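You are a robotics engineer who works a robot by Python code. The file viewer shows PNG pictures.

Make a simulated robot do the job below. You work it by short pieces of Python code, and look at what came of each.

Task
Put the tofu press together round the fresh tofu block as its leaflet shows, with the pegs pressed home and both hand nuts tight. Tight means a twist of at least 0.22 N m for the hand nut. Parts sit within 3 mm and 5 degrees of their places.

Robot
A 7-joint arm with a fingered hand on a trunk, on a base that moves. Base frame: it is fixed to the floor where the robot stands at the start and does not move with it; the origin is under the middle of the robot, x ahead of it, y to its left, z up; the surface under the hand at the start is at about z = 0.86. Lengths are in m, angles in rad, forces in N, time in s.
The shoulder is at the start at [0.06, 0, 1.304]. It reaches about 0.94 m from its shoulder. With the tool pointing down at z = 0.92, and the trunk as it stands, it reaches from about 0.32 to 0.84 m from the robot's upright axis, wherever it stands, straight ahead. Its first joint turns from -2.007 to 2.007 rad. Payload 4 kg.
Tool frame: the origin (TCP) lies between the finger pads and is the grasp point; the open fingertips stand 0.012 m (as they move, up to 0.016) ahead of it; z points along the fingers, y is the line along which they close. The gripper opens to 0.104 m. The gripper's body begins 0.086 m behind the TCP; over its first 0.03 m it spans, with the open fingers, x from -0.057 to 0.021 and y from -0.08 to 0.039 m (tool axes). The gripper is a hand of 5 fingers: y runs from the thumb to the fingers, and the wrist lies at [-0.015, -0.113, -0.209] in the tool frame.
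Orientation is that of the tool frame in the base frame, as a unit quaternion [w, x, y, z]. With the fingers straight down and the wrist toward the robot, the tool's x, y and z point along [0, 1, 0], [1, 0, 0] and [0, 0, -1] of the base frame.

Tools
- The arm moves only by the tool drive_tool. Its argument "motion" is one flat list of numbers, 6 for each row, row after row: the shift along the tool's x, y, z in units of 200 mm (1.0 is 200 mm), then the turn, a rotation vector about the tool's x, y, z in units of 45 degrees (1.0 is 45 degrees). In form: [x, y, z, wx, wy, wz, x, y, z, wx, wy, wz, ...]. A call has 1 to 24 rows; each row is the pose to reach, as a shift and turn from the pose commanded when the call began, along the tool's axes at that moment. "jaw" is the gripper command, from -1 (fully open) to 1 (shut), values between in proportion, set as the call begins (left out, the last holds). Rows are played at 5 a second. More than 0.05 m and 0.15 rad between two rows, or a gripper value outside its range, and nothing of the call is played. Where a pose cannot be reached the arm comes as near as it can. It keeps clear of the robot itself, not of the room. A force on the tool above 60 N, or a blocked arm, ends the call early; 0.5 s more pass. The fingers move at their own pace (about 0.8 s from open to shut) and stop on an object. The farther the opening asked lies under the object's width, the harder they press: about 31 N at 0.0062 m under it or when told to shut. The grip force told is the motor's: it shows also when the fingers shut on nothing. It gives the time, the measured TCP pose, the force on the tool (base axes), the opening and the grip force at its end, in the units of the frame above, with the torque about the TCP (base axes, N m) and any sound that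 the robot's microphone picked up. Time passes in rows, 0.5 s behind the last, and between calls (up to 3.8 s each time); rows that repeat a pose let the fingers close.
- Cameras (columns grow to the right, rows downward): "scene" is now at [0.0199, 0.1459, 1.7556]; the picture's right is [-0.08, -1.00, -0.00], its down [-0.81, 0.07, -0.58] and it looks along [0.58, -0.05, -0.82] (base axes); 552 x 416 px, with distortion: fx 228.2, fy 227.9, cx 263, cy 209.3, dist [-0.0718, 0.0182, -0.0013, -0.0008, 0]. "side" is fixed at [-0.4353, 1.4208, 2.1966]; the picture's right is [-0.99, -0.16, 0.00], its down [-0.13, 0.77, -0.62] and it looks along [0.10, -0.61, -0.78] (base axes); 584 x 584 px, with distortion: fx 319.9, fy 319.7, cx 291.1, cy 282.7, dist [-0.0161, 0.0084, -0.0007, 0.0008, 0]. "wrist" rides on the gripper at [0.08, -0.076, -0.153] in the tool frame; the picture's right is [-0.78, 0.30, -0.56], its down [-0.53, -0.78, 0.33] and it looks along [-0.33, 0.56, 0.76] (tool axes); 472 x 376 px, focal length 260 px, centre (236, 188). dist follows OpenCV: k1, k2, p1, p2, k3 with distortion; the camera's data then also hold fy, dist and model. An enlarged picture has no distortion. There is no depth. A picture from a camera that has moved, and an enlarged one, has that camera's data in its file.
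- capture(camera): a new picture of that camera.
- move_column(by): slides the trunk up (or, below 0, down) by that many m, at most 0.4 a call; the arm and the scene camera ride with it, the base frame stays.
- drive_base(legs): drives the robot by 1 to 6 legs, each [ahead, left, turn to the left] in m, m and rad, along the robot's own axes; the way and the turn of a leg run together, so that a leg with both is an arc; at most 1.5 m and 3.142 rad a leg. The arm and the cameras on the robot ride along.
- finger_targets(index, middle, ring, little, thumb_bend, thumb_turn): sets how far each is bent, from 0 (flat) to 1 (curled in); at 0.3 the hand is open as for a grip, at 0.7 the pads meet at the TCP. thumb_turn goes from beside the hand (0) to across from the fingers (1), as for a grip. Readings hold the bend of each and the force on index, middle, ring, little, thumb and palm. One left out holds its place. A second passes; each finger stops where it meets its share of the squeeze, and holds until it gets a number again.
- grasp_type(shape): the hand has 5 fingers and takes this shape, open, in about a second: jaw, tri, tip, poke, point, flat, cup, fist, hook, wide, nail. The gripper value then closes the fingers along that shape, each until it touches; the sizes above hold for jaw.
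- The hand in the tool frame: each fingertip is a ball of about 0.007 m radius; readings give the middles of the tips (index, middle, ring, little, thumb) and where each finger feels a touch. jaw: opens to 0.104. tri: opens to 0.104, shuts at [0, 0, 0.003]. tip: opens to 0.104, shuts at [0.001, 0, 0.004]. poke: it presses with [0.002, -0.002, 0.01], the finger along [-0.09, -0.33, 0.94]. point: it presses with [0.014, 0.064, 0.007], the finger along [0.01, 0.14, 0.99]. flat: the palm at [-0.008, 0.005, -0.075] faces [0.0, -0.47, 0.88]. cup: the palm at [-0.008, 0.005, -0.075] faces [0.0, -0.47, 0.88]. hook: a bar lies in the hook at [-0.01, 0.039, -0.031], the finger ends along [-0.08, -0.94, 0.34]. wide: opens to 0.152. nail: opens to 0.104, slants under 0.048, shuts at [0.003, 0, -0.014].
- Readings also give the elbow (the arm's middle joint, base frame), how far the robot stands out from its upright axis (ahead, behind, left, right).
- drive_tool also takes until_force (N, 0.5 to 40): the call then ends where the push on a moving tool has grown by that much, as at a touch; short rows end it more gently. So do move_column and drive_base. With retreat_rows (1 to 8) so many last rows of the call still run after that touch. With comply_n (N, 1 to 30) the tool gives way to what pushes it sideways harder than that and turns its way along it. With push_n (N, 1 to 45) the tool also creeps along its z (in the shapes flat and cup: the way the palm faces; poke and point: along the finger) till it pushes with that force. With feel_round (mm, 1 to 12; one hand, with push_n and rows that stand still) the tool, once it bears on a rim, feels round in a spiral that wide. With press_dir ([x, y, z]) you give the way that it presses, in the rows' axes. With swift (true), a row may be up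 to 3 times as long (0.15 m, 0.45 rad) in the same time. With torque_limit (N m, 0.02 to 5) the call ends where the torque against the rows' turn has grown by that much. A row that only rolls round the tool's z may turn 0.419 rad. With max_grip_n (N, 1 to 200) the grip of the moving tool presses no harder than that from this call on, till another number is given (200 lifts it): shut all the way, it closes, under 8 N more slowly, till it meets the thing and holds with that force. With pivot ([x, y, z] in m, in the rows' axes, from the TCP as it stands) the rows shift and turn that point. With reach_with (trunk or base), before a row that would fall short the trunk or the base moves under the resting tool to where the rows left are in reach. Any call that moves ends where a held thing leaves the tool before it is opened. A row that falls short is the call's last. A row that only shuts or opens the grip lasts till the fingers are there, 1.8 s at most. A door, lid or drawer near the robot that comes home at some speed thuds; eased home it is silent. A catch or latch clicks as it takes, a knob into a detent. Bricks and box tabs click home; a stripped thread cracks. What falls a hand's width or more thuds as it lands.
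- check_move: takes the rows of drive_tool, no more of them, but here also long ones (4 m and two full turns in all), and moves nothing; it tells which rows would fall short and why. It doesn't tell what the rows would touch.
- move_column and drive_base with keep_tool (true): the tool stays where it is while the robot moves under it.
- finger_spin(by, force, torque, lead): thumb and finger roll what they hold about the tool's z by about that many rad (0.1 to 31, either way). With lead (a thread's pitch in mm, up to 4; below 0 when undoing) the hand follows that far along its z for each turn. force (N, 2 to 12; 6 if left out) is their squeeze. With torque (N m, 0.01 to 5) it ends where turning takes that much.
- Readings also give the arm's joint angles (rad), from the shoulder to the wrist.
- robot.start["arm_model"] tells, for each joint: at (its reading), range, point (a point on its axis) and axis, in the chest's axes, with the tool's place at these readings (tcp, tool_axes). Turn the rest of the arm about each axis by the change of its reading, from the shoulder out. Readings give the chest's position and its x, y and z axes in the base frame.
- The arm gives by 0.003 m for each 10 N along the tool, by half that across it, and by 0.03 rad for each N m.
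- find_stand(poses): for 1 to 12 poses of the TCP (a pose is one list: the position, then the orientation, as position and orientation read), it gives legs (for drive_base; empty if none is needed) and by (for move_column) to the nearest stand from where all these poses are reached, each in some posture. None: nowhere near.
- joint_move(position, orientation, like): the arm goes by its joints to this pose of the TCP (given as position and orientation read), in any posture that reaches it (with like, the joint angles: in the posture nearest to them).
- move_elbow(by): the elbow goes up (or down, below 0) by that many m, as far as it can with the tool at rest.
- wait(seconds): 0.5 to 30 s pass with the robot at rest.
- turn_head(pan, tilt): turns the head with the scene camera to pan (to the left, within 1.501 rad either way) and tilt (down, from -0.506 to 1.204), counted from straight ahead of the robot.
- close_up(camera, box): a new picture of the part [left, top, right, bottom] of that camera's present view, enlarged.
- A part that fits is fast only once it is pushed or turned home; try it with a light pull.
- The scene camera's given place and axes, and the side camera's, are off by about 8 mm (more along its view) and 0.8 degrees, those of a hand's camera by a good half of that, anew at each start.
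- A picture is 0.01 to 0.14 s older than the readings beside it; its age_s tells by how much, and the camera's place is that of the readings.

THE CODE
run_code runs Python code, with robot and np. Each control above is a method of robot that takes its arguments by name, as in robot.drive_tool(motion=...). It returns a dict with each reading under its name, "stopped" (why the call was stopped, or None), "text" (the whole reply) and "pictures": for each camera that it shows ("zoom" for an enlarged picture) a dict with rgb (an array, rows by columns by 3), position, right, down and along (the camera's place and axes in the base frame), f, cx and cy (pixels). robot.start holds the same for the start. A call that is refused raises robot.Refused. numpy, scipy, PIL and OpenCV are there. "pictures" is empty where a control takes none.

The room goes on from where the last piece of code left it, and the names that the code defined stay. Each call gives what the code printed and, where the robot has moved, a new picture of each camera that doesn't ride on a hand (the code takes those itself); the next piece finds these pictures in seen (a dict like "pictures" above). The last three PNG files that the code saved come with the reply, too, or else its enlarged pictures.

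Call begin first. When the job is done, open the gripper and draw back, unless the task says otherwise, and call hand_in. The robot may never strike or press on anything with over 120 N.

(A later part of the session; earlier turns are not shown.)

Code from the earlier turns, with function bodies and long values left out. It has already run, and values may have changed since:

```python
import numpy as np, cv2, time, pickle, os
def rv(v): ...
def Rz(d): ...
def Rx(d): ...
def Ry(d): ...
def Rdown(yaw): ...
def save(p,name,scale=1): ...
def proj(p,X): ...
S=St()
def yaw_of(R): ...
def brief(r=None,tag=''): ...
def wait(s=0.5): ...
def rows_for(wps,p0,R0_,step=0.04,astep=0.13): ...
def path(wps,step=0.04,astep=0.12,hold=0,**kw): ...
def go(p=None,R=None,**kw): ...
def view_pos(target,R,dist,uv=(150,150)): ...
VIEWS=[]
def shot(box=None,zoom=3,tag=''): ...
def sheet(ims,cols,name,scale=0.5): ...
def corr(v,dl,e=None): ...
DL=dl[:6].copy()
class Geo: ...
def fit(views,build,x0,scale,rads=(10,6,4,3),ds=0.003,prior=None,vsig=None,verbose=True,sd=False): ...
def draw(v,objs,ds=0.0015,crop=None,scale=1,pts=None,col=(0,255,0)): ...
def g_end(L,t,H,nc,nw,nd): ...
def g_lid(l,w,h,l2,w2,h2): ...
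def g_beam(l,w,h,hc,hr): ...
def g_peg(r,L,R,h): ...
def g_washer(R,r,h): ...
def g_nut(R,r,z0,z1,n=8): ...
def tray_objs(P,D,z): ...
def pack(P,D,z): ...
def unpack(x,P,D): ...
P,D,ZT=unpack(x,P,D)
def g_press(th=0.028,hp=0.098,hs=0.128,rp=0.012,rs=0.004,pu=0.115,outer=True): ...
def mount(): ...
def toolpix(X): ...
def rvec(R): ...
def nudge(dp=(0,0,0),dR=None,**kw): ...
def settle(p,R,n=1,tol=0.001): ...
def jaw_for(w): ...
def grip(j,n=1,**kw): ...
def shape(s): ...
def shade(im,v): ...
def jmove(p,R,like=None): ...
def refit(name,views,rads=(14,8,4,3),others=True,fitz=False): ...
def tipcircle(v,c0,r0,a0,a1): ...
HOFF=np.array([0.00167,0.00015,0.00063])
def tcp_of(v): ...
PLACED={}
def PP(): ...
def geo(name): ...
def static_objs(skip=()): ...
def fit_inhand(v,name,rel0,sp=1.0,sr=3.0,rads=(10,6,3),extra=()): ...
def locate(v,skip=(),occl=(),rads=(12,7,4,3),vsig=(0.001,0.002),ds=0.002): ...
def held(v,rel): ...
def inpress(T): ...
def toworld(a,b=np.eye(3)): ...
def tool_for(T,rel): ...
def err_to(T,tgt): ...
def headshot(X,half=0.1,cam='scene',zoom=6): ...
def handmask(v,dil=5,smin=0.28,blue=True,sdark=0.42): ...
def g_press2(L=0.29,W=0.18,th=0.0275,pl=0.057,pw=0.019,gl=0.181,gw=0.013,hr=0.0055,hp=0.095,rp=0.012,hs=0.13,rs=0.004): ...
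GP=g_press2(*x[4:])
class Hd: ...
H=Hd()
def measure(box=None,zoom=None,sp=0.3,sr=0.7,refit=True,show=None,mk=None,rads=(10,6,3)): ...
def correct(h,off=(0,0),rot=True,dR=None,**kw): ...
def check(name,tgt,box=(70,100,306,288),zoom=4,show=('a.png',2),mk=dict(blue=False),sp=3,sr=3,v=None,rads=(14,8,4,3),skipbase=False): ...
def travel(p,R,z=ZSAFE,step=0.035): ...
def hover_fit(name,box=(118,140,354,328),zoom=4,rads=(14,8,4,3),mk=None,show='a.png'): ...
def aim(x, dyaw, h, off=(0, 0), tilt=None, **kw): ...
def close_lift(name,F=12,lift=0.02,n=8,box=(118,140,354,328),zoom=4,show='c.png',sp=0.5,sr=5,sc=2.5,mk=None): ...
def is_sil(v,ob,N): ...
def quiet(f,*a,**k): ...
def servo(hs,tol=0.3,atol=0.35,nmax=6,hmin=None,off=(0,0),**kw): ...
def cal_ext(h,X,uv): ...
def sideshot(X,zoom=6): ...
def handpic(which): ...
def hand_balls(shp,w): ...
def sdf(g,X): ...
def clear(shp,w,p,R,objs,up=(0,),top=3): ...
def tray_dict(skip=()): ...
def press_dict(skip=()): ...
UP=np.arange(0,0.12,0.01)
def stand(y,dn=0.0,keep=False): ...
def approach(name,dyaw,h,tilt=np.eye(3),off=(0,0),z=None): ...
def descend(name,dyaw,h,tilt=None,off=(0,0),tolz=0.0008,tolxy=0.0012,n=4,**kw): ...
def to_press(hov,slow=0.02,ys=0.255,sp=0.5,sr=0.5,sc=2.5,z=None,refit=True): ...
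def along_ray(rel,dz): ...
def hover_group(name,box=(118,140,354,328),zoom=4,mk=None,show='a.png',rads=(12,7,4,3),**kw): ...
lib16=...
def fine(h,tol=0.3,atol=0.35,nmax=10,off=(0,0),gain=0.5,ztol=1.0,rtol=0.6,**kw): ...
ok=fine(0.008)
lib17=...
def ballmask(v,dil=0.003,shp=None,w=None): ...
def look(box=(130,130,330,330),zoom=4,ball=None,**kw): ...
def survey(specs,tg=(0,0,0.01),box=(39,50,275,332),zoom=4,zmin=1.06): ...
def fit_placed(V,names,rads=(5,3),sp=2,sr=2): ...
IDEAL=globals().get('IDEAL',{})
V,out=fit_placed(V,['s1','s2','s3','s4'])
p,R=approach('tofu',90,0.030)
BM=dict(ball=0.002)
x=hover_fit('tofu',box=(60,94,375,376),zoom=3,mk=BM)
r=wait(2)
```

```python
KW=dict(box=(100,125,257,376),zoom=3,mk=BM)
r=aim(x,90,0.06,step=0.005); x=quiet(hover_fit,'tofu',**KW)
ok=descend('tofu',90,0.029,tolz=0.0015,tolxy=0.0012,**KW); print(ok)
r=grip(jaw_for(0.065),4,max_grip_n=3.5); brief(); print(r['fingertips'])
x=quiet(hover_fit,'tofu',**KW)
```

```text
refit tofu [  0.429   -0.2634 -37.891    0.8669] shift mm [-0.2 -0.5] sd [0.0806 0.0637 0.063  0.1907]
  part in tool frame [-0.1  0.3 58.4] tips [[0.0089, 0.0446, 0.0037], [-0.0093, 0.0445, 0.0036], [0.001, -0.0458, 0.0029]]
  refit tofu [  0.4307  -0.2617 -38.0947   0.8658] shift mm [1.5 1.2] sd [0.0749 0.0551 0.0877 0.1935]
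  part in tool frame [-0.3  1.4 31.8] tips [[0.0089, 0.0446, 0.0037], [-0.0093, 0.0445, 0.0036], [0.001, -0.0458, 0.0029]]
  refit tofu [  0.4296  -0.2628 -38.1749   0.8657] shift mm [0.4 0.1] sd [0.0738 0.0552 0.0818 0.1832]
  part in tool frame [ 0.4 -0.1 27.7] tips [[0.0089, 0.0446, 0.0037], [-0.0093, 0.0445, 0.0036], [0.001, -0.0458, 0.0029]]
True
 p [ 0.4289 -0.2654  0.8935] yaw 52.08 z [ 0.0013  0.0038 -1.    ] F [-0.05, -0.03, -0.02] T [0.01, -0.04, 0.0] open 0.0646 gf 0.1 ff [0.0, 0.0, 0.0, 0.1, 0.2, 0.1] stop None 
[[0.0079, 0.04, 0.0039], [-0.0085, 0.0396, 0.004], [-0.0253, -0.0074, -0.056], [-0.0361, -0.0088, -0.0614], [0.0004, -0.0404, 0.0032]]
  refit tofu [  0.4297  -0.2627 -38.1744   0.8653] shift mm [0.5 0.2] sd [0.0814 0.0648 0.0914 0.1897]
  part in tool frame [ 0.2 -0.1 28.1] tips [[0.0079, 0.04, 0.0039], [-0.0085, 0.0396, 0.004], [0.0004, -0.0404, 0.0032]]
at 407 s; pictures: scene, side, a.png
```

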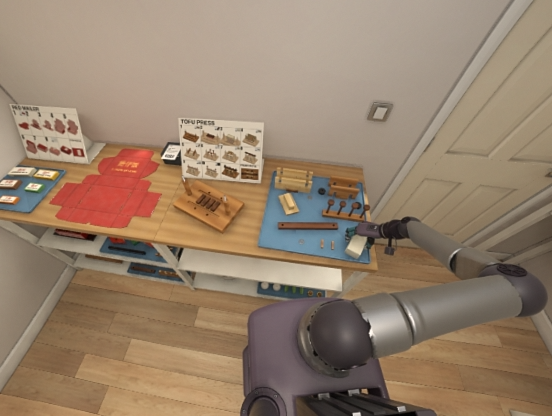

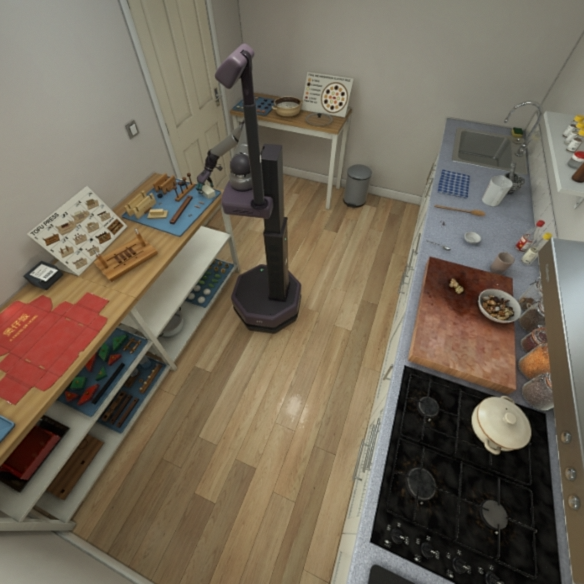

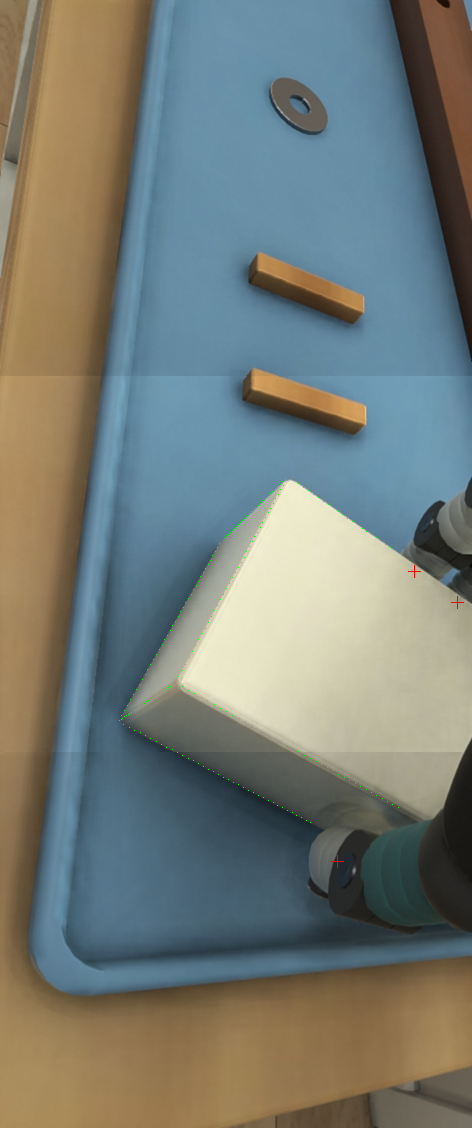

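```python
KW=dict(box=(100,150,257,300),zoom=3,mk=BM)
r=grip(1,10,max_grip_n=3.5); brief(); print(r['fingertips']); print(r['text'][-300:])
P['tofu']=H.x[:3]; x=quiet(hover_fit,'tofu',**KW); t,Rt=tcp_of(H.v); H.rel0=(Rt.T@(np.array([x[0],x[1],x[3]])-t),Rt.T@Rz(x[2])); H.name='tofu'
r=nudge([0,0,0.007],step=0.001,hold=8); brief()
v=look(KW['box'],3,**BM); H.rel=fit_inhand(v,'tofu',H.rel0,sp=3,sr=3,rads=(16,8,4)); print(H.rel); save(draw(v,[(geo('tofu'),held(v,H.rel))],scale=1.5),'c.png')
```

```text
p [ 0.4288 -0.2654  0.8936] yaw 51.93 z [ 0.0013  0.0038 -1.    ] F [-0.24, -0.66, 0.27] T [0.02, -0.01, -0.01] open 0.054 gf 3.6 ff [1.5, 1.1, 0.0, 0.1, 3.6, 0.1] stop None 
[[0.0087, 0.0323, 0.0038], [-0.0092, 0.0335, 0.0034], [-0.0251, -0.0055, -0.0617], [-0.0359, -0.0074, -0.0666], [-0.0004, -0.0374, 0.0034]]
83, -2.094]
trunk travel left (down, up): [-0.87, 0.12]
robot x, y, heading: [-0.0012, 0.024, -0.001]
stands out: [0.493, 0.276, 0.276, 0.453]
chest position: [0.0007, 0.0227, 1.2902]
chest axes: [[1.0, -0.0006, -0.0008], [0.0006, 1.0, 0.0013], [0.0008, -0.0013, 1.0]]
head pan, tilt: [-0.084, 0.955]
  refit tofu [  0.4292  -0.2634 -38.0853   0.8652] shift mm [-0.5 -0.7] sd [0.0827 0.0655 0.0933 0.194 ]
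  part in tool frame [ 0.2 -0.9 28.3] tips [[0.0087, 0.0323, 0.0038], [-0.0092, 0.0335, 0.0034], [-0.0004, -0.0374, 0.0034]]
 p [ 0.4294 -0.2638  0.9016] yaw 52.08 z [ 0.0025  0.0012 -1.    ] F [-0.12, -0.23, -3.19] T [0.0, 0.0, 0.0] open 0.054 gf 3.8 ff [1.9, 1.4, 0.0, 0.1, 3.2, 0.0] stop None 
  fit: n 333 median px 0.18 in 1px 0.90
  in hand change mm [-0.29  0.63 -0.35] deg [1.2  0.4  0.09] sd [0.06 0.06 0.18 0.13 0.14 0.08]
(array([ 0.0008, -0.0005,  0.0287]), array([[-0.9998, -0.0003, -0.0185],
       [-0.0002,  1.    , -0.0074],
       [ 0.0185, -0.0074, -0.9998]]))
at 413 s; pictures: scene, side, a.png, c.png
```

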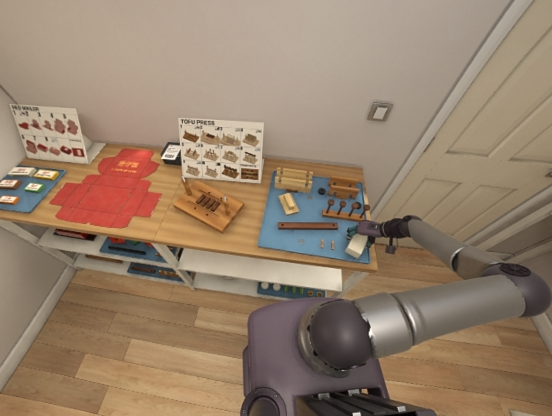

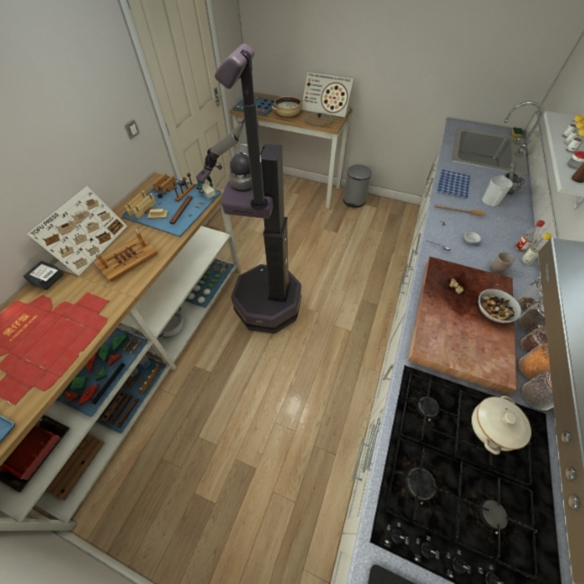

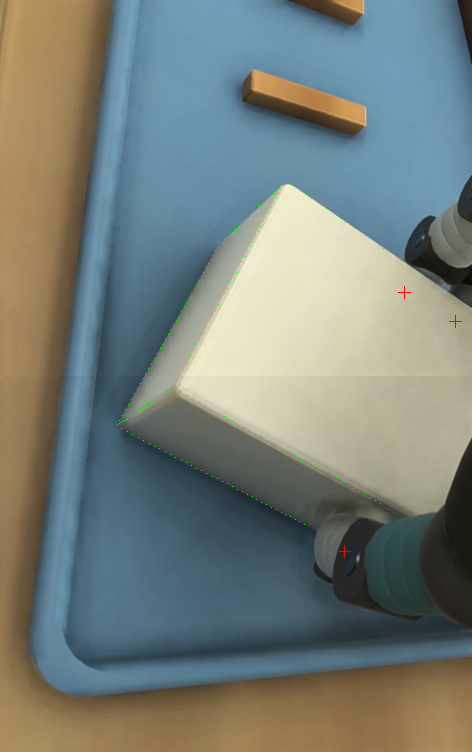

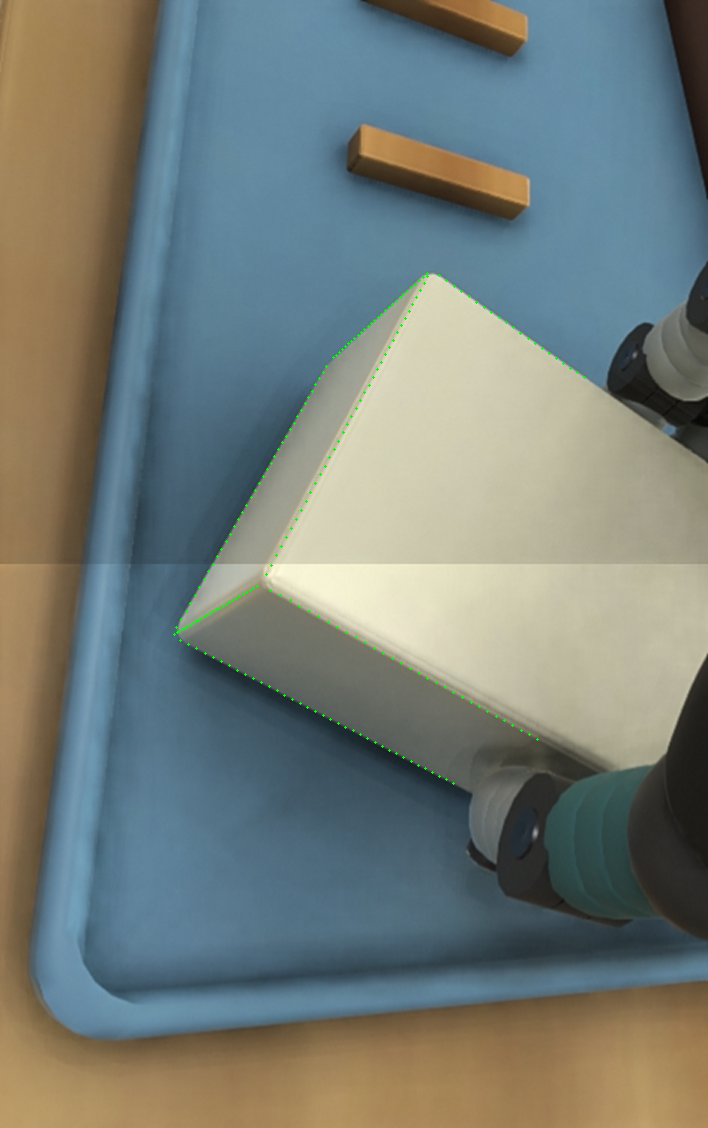

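```python
r=wait(10); brief()
v=look(KW['box'],3,**BM); rel2=fit_inhand(v,'tofu',H.rel,sp=3,sr=3,rads=(8,4))
r=path([(S.cp+[0,0,0.008],S.cR),(S.cp,S.cR),(S.cp+[0,0,0.008],S.cR),(S.cp,S.cR)],step=0.01,hold=3); brief()
v=look(KW['box'],3,**BM); rel3=fit_inhand(v,'tofu',rel2,sp=3,sr=3,rads=(8,4)); print(rel3)
```

```text
p [ 0.4294 -0.2638  0.9016] yaw 52.08 z [ 0.0025  0.0012 -1.    ] F [-0.04, 0.03, -2.96] T [-0.01, 0.06, -0.01] open 0.0535 gf 3.7 ff [1.8, 1.7, 0.0, 0.0, 3.4, 0.0] stop None 
  fit: n 334 median px 0.16 in 1px 0.84
  in hand change mm [ 0.85 -1.26  0.2 ] deg [-2.62 -2.11  0.32] sd [0.06 0.06 0.18 0.14 0.14 0.08]
 p [ 0.4294 -0.2627  0.9009] yaw 52.08 z [ 0.0025  0.0012 -1.    ] F [-0.12, 0.11, -2.85] T [0.03, 0.02, 0.0] open 0.0535 gf 3.8 ff [1.8, 1.7, 0.0, 0.1, 3.4, 0.0] stop None 
  fit: n 332 median px 0.15 in 1px 0.83
  in hand change mm [ 0.01 -0.01 -0.01] deg [-0.05 -0.06 -0.03] sd [0.06 0.06 0.18 0.14 0.14 0.08]
(array([-0.0007, -0.001 ,  0.0285]), array([[-0.9992,  0.005 ,  0.0399],
       [ 0.0053,  1.    ,  0.0062],
       [-0.0399,  0.0064, -0.9992]]))
at 424 s; pictures: scene, side, 851_zoom.png, 853_zoom.png, 854_zoom.png
```

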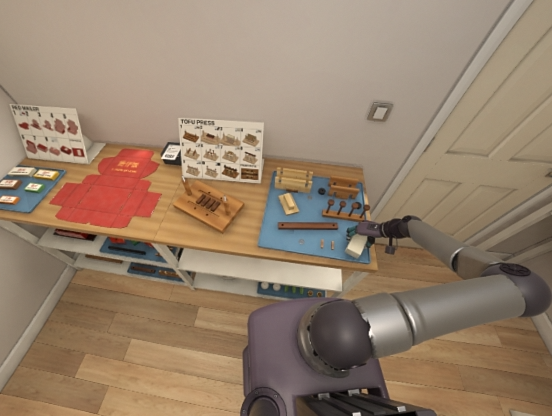

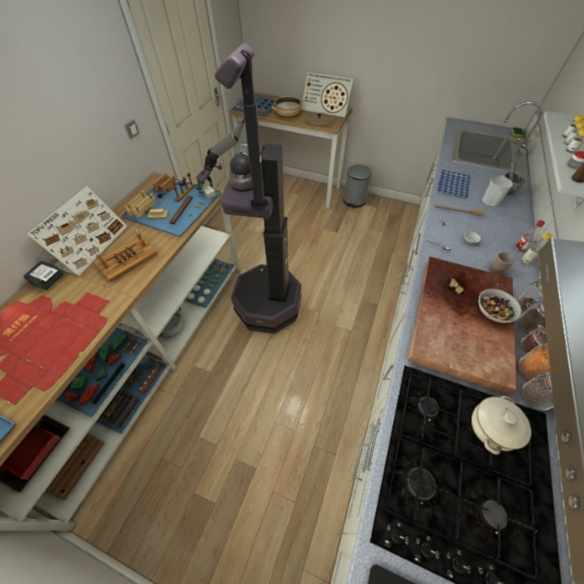

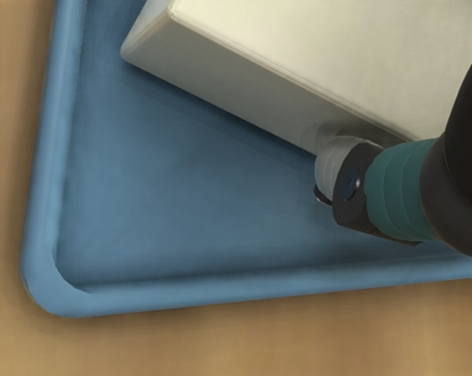

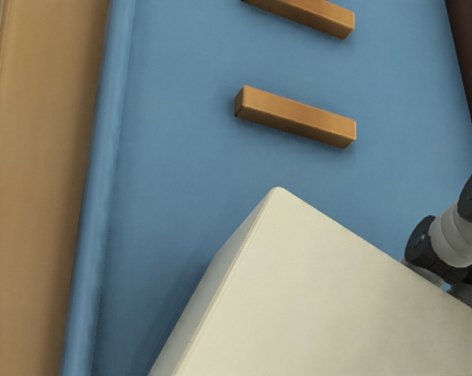

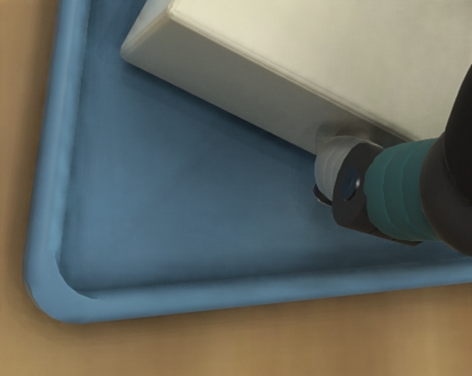

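```python
H.rel=rel3
def held_ok(tag=''):
    r=S.last; brief(r,tag); assert not r['stopped'],r['stopped']; assert r['gripper_force']>2.5
r=grip(1,4,max_grip_n=4.2); held_ok()
r=go([S.cp[0],S.cp[1],0.945],step=0.008); held_ok()
r=path([([0.435,-0.16,0.95],Rdown(35)),([0.46,0.0,0.95],Rdown(0))],step=0.012,astep=0.05,hold=3); held_ok()
v=look(KW['box'],3,**BM); rel4=fit_inhand(v,'tofu',H.rel,sp=3,sr=3,rads=(8,4)); print(rel4[0],S.last['joint angles'])
assert abs(rel4[0][2]-H.rel[0][2])<0.002
H.rel=rel4
stand(0.255); held_ok()
v=look(KW['box'],3,**BM); H.rel=fit_inhand(v,'tofu',H.rel,sp=3,sr=3,rads=(8,4)); print(H.rel[0],S.last['joint angles'])
save(draw(v,[(geo('tofu'),held(v,H.rel))],scale=1.2),'c.png')
```

```text
p [ 0.4294 -0.2627  0.9009] yaw 52.08 z [ 0.0025  0.0012 -1.    ] F [0.15, 0.01, -3.19] T [-0.01, 0.0, -0.01] open 0.0541 gf 4.3 ff [2.1, 2.0, 0.0, 0.0, 3.9, 0.1] stop None 
 p [ 0.4283 -0.2635  0.9455] yaw 52.08 z [ 0.0025  0.0012 -1.    ] F [-1.3, -0.4, -3.2] T [0.0, 0.02, 0.02] open 0.0547 gf 4.4 ff [1.7, 1.9, 0.1, 0.0, 3.5, 0.1] stop None 
 p [0.4602 0.0015 0.9498] yaw 0.00 z [ 0.0028 -0.0028 -1.    ] F [-0.02, -0.04, -3.17] T [0.02, -0.03, 0.02] open 0.0535 gf 3.8 ff [1.9, 1.8, 0.0, 0.0, 3.4, 0.0] stop None 
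  fit: n 339 median px 0.11 in 1px 0.76
  in hand change mm [-0.08 -0.42 -0.64] deg [-1.58  0.54 -0.28] sd [0.08 0.04 0.19 0.15 0.14 0.09]
[-0.0011 -0.0011  0.0291] [0.674, 1.014, 0.559, 2.21, 0.293, -0.641, -0.794]
  base at [0.0617, 0.261, 1.2887]
 p [0.5211 0.2383 0.9503] yaw 0.16 z [-0.0014 -0.0071 -1.    ] F [0.7, 0.9, -3.4] T [-0.05, 0.03, -0.01] open 0.0535 gf 3.8 ff [1.9, 1.8, 0.0, 0.0, 3.4, 0.0] stop None 
  fit: n 341 median px 0.17 in 1px 0.77
  in hand change mm [-0.02  0.15 -0.01] deg [-0.02  0.01 -0.21] sd [0.08 0.04 0.19 0.15 0.15 0.09]
[-0.0009 -0.0011  0.0292] [0.677, 1.012, 0.559, 2.211, 0.29, -0.639, -0.794]
at 435 s; pictures: scene, side, c.png
```

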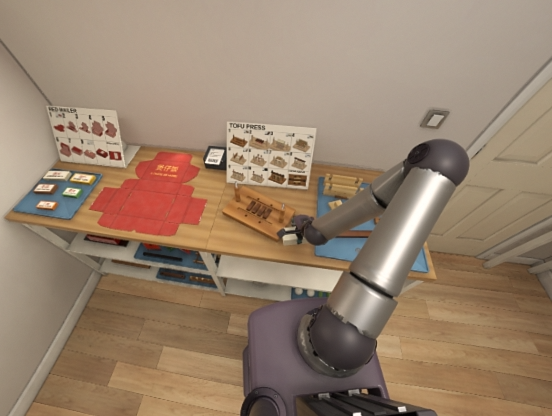

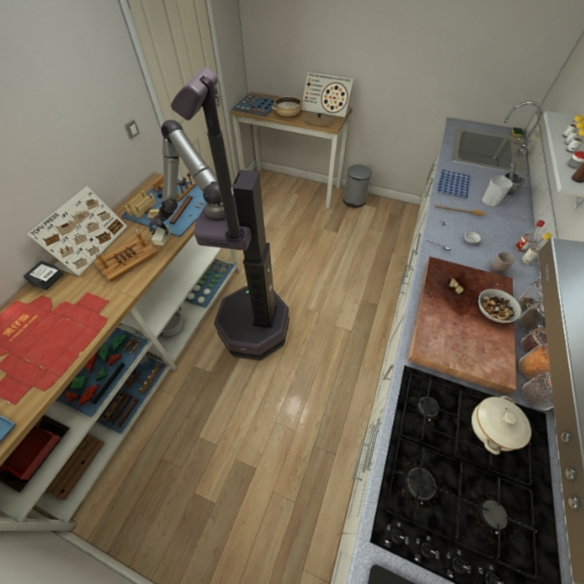

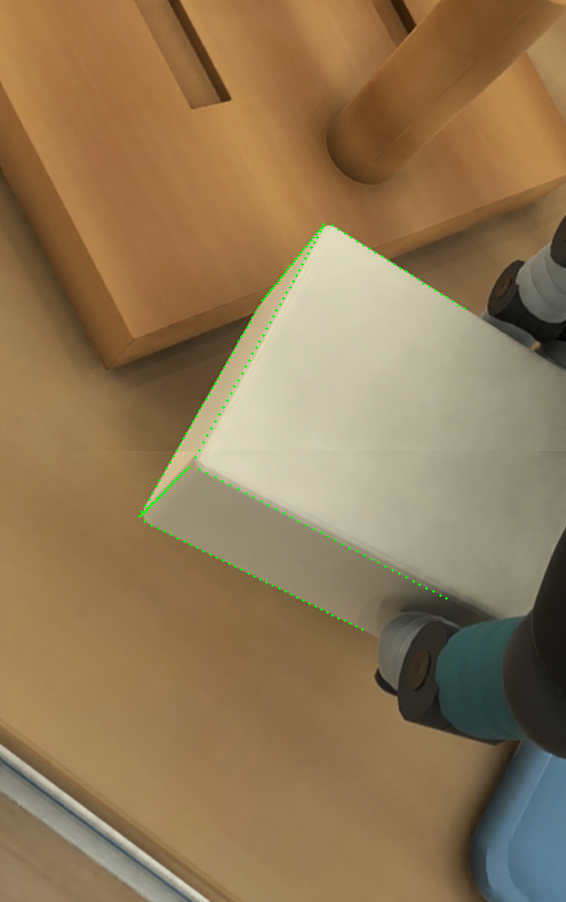

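```python
H.tgt=(np.array([0,0,0.010]),Rz(180) if False else np.eye(3))
pt,Rt_=tool_for(toworld(H.tgt[0]+[0,0,0.022],H.tgt[1]),H.rel); print(pt,yaw_of(Rt_),Rt_[:,2])
if abs(yaw_of(Rt_)+34)>20:
    H.tgt=(H.tgt[0],Rz(180)); pt,Rt_=tool_for(toworld(H.tgt[0]+[0,0,0.022],H.tgt[1]),H.rel); print(pt,yaw_of(Rt_),Rt_[:,2])
wp=[([0.505,0.32,0.955],Rdown(-10)),([0.55,0.45,0.955],Rdown(-30)),(pt+PP()[1]@[0,0.1,0.002],Rt_),(pt-Rt_@HOFF,Rt_)]
worst=9
for p_,R_ in rows_for(wp,S.cp,S.cR,0.012,0.05):
    c=clear('tri',0.058,p_,R_,press_dict(('base',)),top=1)[0]
    cs=np.array([[a,b,c_] for a in np.linspace(-.056,.056,9) for b in(-.029,0,.029) for c_ in(0,.043)])@(R_@H.rel[1]).T+p_+R_@H.rel[0]
    d=sdf(GP,(cs-PP()[0])@PP()[1]).min()*1000; worst=min(worst*1.0 if worst!=9 else 999,c[0],d)
print('least clearance',worst); assert worst>15
r=path(wp,step=0.01,astep=0.04,hold=3); held_ok(); print(r['joint angles'])
H.box=(20,100,335,376); H.zoom=3; H.mk=BM
e=measure(show=('a.png',1.5),sp=2,sr=2)
```

```text
[0.6904 0.3822 0.9521] 145.98430225120245 [-0.0513 -0.0471 -0.9976]
[0.6904 0.3797 0.9521] -34.01569774879756 [ 0.0513  0.0471 -0.9976]
least clearance 26.24729773059786
 p [0.6874 0.3752 0.9552] yaw -34.18 z [ 0.0515  0.0522 -0.9973] F [0.58, -0.02, -3.21] T [-0.01, 0.02, 0.0] open 0.0537 gf 4.3 ff [1.9, 1.8, 0.0, 0.0, 3.8, 0.0] stop None 
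[0.176, 1.227, 0.738, 1.571, 1.218, -0.976, -0.929]
  fit: n 840 median px 0.24 in 1px 0.92
  view corr [[ 0.31  0.94  0.41 -0.8   0.64 -0.65]]
  fit: n 353 median px 0.27 in 1px 0.69
  in hand change mm [-0.6  -0.95 -0.31] deg [-1.33  1.16  1.09] sd [0.06 0.05 0.13 0.14 0.21 0.09]
  PART err mm [-4.48  1.53 23.89] deg [0.18 1.69 0.98] | tcp [0.6872 0.3778 0.9543] cmd [0.6893 0.3784 0.9526]
at 444 s; pictures: scene, side, a.png
```

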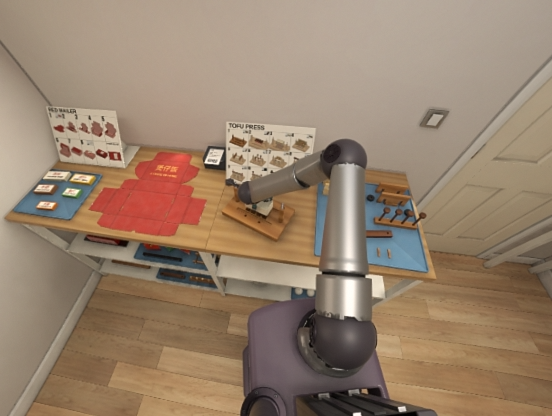

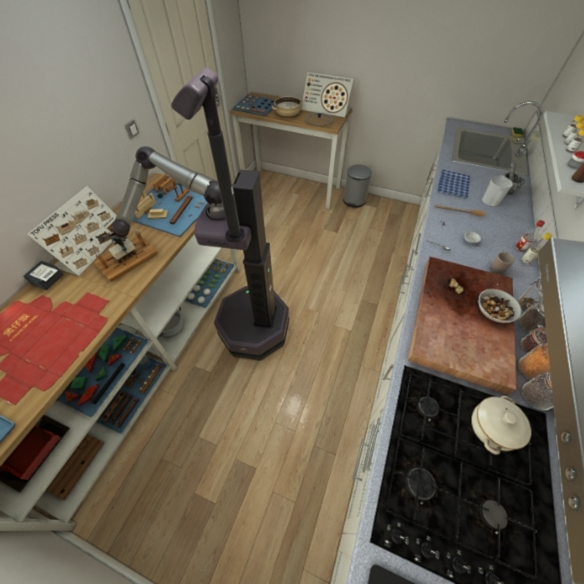

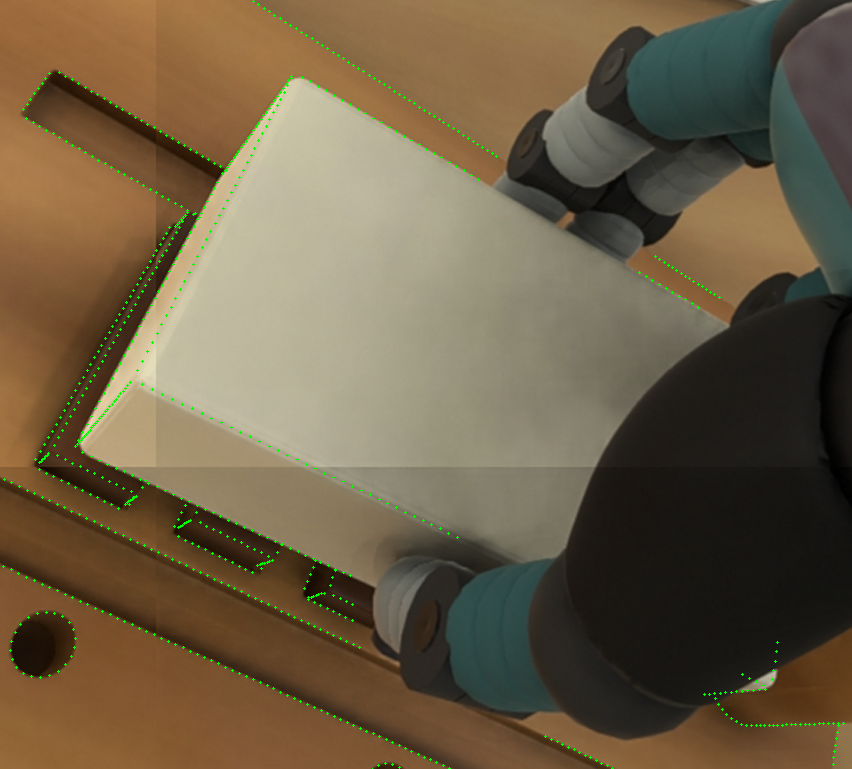

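```python
correct(0.010); e=quiet(measure,sp=1,sr=1.5)
correct(0.004); e=quiet(measure,sp=1,sr=1.5,show=('a.png',1.5))
ok=fine(0.003,tol=0.6,atol=0.5,rtol=1.0,nmax=4); print(ok)
e=quiet(measure,sp=1,sr=1.5,show=('a.png',1.5)); r=wait(1); brief()
```

```text
in hand change mm [ 0.52 -0.02 -0.52] deg [ 0.68 -0.74 -0.45] sd [0.06 0.05 0.13 0.14 0.21 0.09]
  PART err mm [ 0.54 -1.7   8.21] deg [-0.39 -0.93 -0.47] | tcp [0.6915 0.3796 0.9391] cmd [0.6925 0.3806 0.9387]
  in hand change mm [ 0.05 -0.01 -0.05] deg [-0.01 -0.05  0.  ] sd [0.06 0.05 0.13 0.14 0.21 0.09]
  PART err mm [ 0.2  -0.03  4.48] deg [0.12 0.08 0.12] | tcp [0.6904 0.3805 0.9355] cmd [0.6912 0.3814 0.9345]
True
  in hand change mm [ 0. -0.  0.] deg [-0.01 -0.01  0.  ] sd [0.06 0.05 0.13 0.14 0.21 0.09]
  PART err mm [ 0.2  -0.03  4.48] deg [0.1  0.08 0.12] | tcp [0.6904 0.3805 0.9355] cmd [0.6912 0.3814 0.9345]
 p [0.6898 0.3774 0.9362] yaw -34.44 z [ 0.0576  0.062  -0.9964] F [-0.35, 0.24, -2.89] T [0.01, -0.03, -0.02] open 0.0541 gf 4.5 ff [2.0, 1.7, 0.0, 0.0, 3.8, 0.0] stop None
at 448 s; pictures: scene, side, a.png
```

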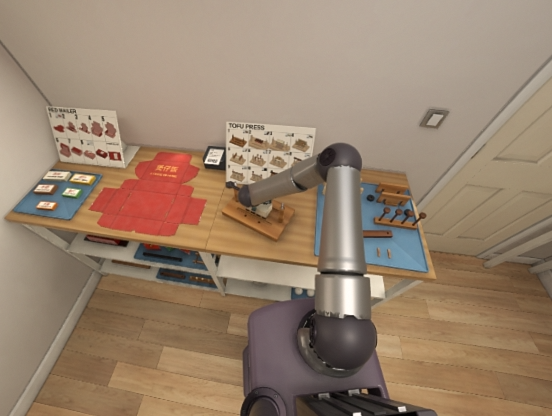

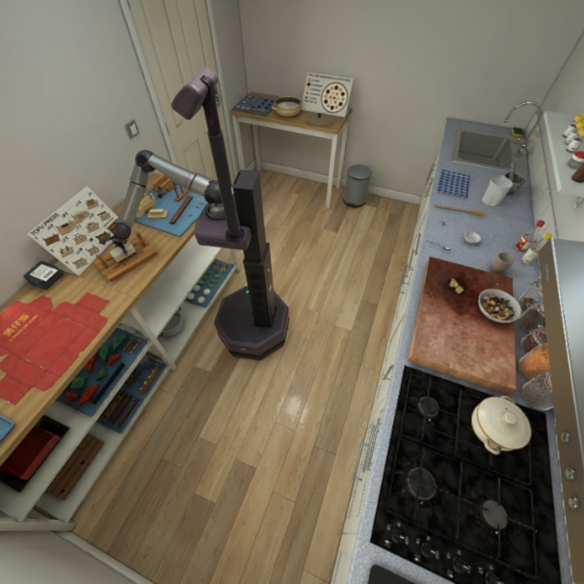

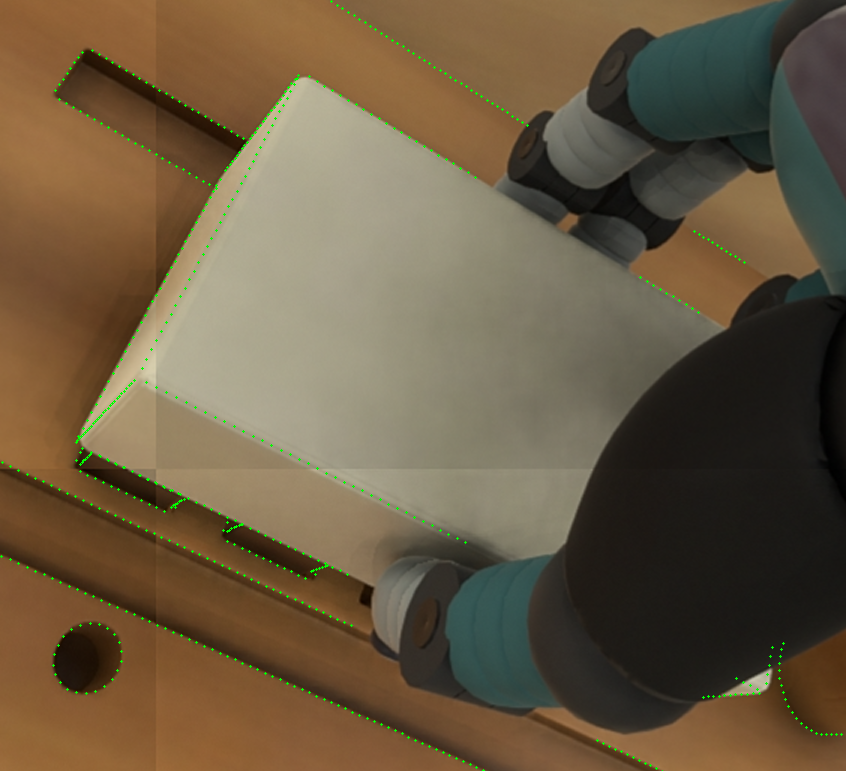

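```python
r=nudge([0,0,-0.007],step=0.0005,until_force=2.0); brief()
r=wait(1); brief()
e=quiet(measure,sp=1,sr=1.5,show=('a.png',1.5))
```

```text
p [0.6908 0.378  0.931 ] yaw -34.44 z [ 0.0576  0.062  -0.9964] F [0.1, -0.9, -1.1] T [-0.03, -0.02, -0.04] open 0.0539 gf 4.2 ff [2.2, 1.8, 0.0, 0.0, 3.8, 0.0] stop stopped in row 13: the force on the tool changed by as much as was asked; the commanded pose now lies on the row's line, as far along as the tool got 
 p [0.6908 0.3783 0.9313] yaw -34.54 z [ 0.0577  0.062  -0.9964] F [-0.01, -0.58, -1.78] T [-0.03, -0.01, -0.03] open 0.0542 gf 4.2 ff [2.0, 1.5, 0.0, 0.0, 3.4, 0.1] stop None 
  in hand change mm [-0.16  0.09  0.4 ] deg [0.15 0.05 0.49] sd [0.06 0.05 0.15 0.15 0.21 0.09]
  PART err mm [0.74 0.22 0.06] deg [ 0.21 -0.14  0.57] | tcp [0.6906 0.3809 0.9307] cmd [0.6908 0.378  0.931 ]
at 452 s; pictures: scene, side, a.png
```

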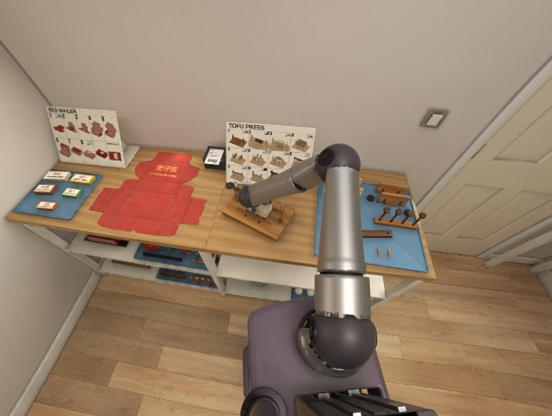

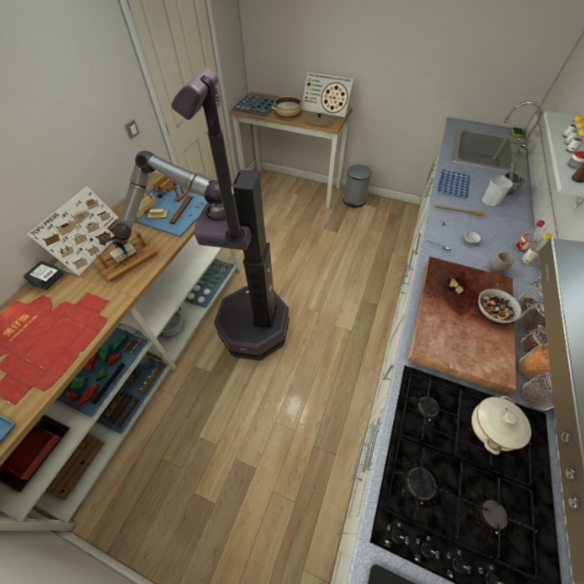

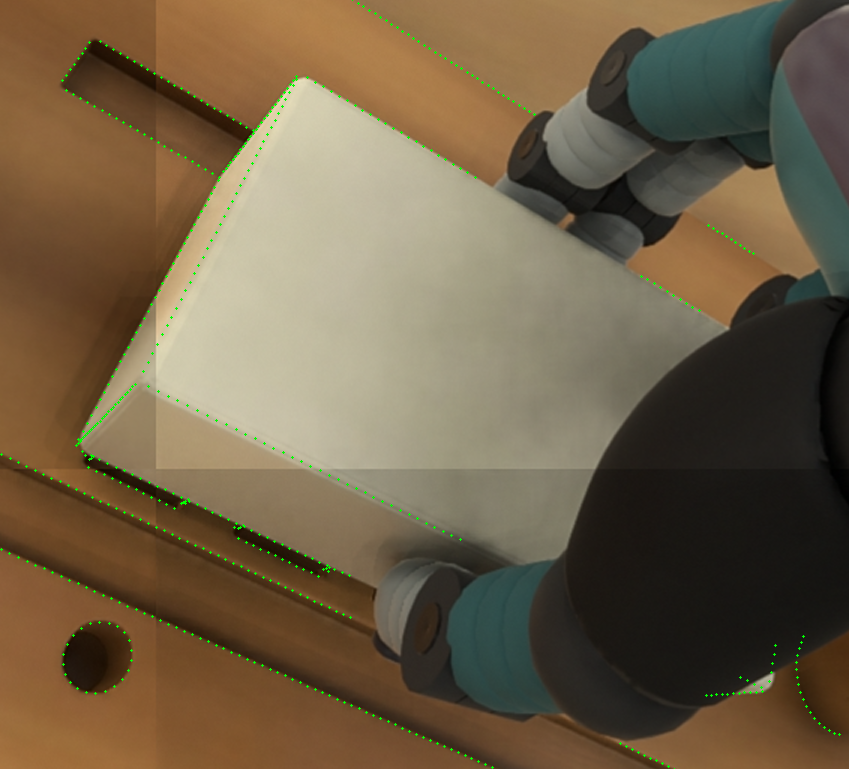

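```python
r=nudge([0,0,-0.0006],hold=2); brief()
r=grip(jaw_for(0.074),7); brief()
r=nudge([0,0,0.05],step=0.006,until_force=3); brief()
r=go([S.cp[0],S.cp[1],1.08],step=0.015)
PLACED['tofu']=H.tgt; IDEAL['tofu']=H.tgt; P.pop('tofu')
V=survey([(-35,0,0,0.36),(10,-5,-15,0.38),(50,0,0,0.36)],tg=(0,0,0.03))
V,out=fit_placed(V,['tofu'])
sheet([draw(v,static_objs()) for v in V],3,'a.png',0.6)
```

```text
p [0.6908 0.3782 0.9312] yaw -34.54 z [ 0.0577  0.062  -0.9964] F [-0.34, 0.16, -1.63] T [-0.06, -0.04, 0.01] open 0.0542 gf 3.9 ff [1.9, 1.5, 0.0, 0.0, 3.6, 0.0] stop None 
 p [0.6898 0.3788 0.9312] yaw -34.43 z [ 0.055   0.0628 -0.9965] F [-0.02, 0.03, -0.08] T [-0.02, 0.0, 0.01] open 0.0745 gf 0.1 ff [0.0, 0.1, 0.0, 0.0, 0.0, 0.0] stop None 
 p [0.6896 0.3771 0.9816] yaw -34.54 z [ 0.0587  0.0602 -0.9965] F [0.7, -0.2, 0.7] T [0.01, 0.01, 0.01] open 0.0746 gf 0.0 ff [0.1, 0.0, 0.0, 0.0, 0.0, 0.0] stop None 
  tofu mm [0.66 0.55 0.96] deg [-0.21 -0.49  0.72] sd [0.05 0.04 0.06 0.08 0.08 0.04]
at 467 s; pictures: scene, side, a.png
```

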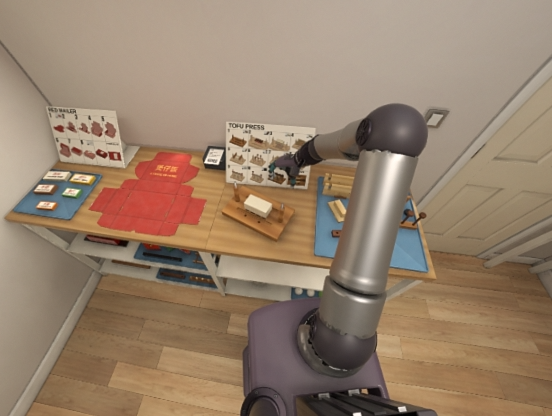

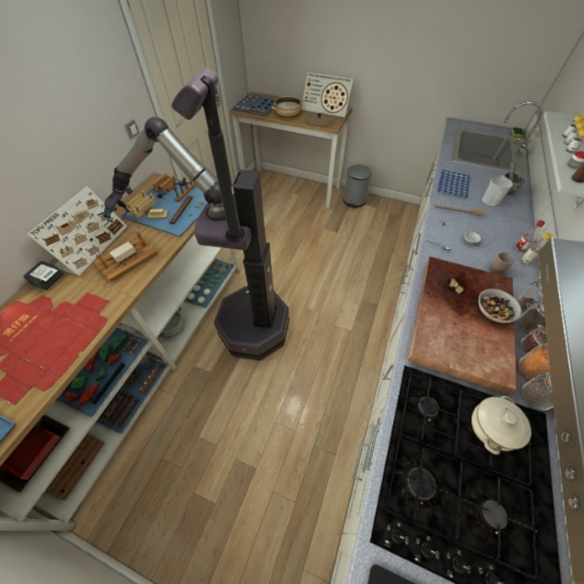

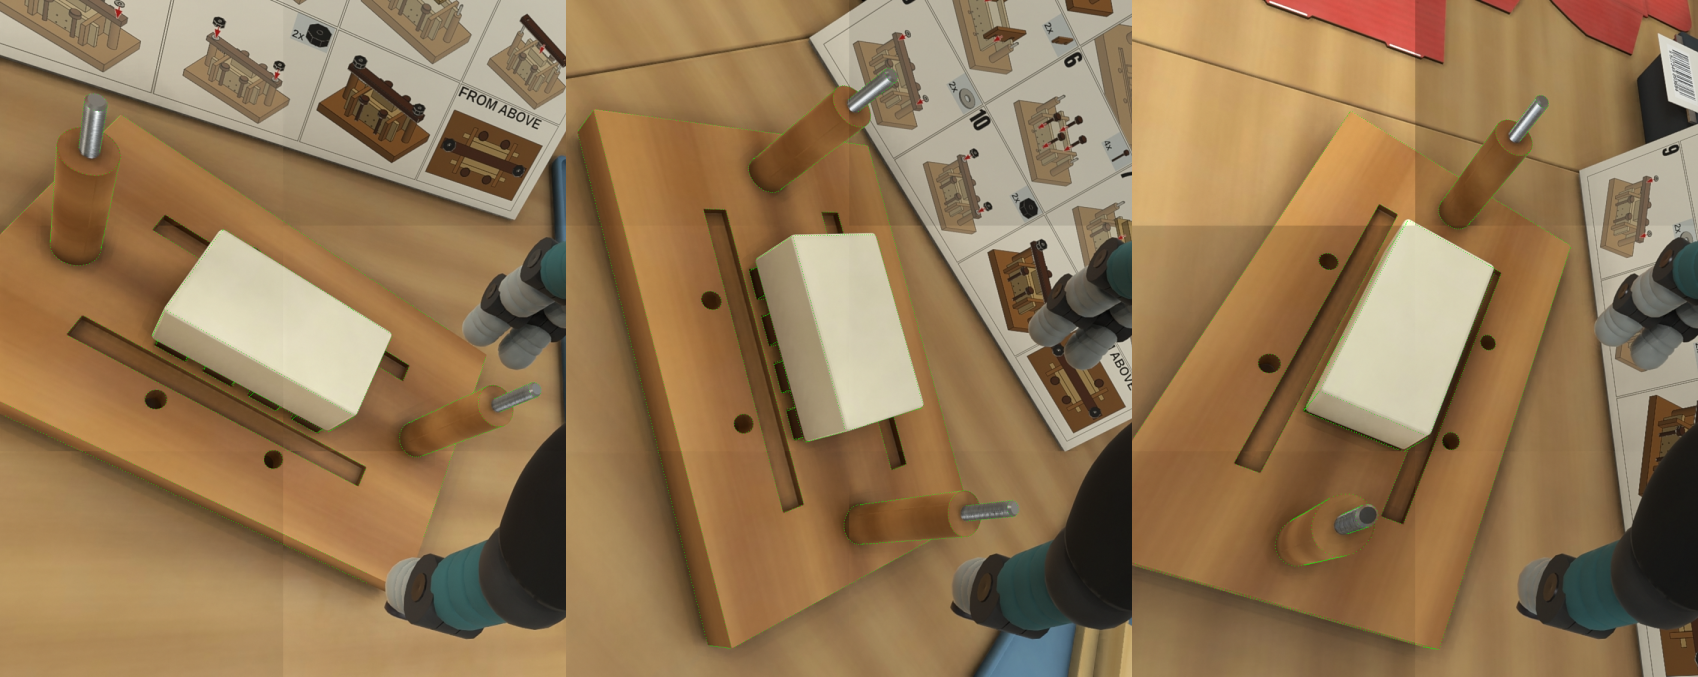

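```python
PLACED['tofu']=(out['tofu'][0]*[1,1,0]+[0,0,0.0108],Rz(180.72))
r=go([0.60,0.2,1.12],Rdown(-14)); grip(jaw_for(0.028),4,max_grip_n=18)
stand(0.15,dn=0.02)
print(clear('tri',0.028,np.array([*P['l1'][:2],ZT+0.072]),Rdown(P['l1'][2]-90),tray_dict(),UP))
p,R=approach('l1',-90,0.072); print(S.last['joint angles'])
r=go(p+[0,0,0.04],R,step=0.02,hold=1); brief()
KW=dict(box=(0,100,314,376),zoom=3,mk=BM)
x=hover_fit('l1',**KW); print(S.last['joint angles'],S.last['elbow'])
```

```text
base at [0.0549, 0.1466, 1.2873]
[(7.7, 'l1', 'thumb'), (15.6, 'l2', 'middle'), (37.8, 'lid', 'thumb')]
[0.007, 0.974, -0.517, 1.267, 0.974, 0.452, -0.71]
 p [ 0.766  -0.0341  0.9778] yaw -14.38 z [-0.0004 -0.0028 -1.    ] F [0.8, 0.4, 1.1] T [0.0, 0.02, 0.0] open 0.0286 gf 0.1 ff [0.0, 0.0, 0.0, 0.1, 0.0, 0.0] stop None 
  fit: n 350 median px 0.06 in 1px 0.96
  refit l1 [ 0.766  -0.0353 75.6023  0.8658] shift mm [ 0.7 -0.6] sd [0.1046 0.0443 0.0418 0.2639]
  part in tool frame [ -2.8   0.1 112.4] tips [[0.008, 0.0215, 0.0037], [-0.0093, 0.0219, 0.0035], [0.0006, -0.0221, 0.0033]]
[0.131, 1.145, -0.291, 1.239, 1.103, 0.236, -0.934] [0.4295, 0.1045, 1.4286]
at 477 s; pictures: scene, side, a.png
```

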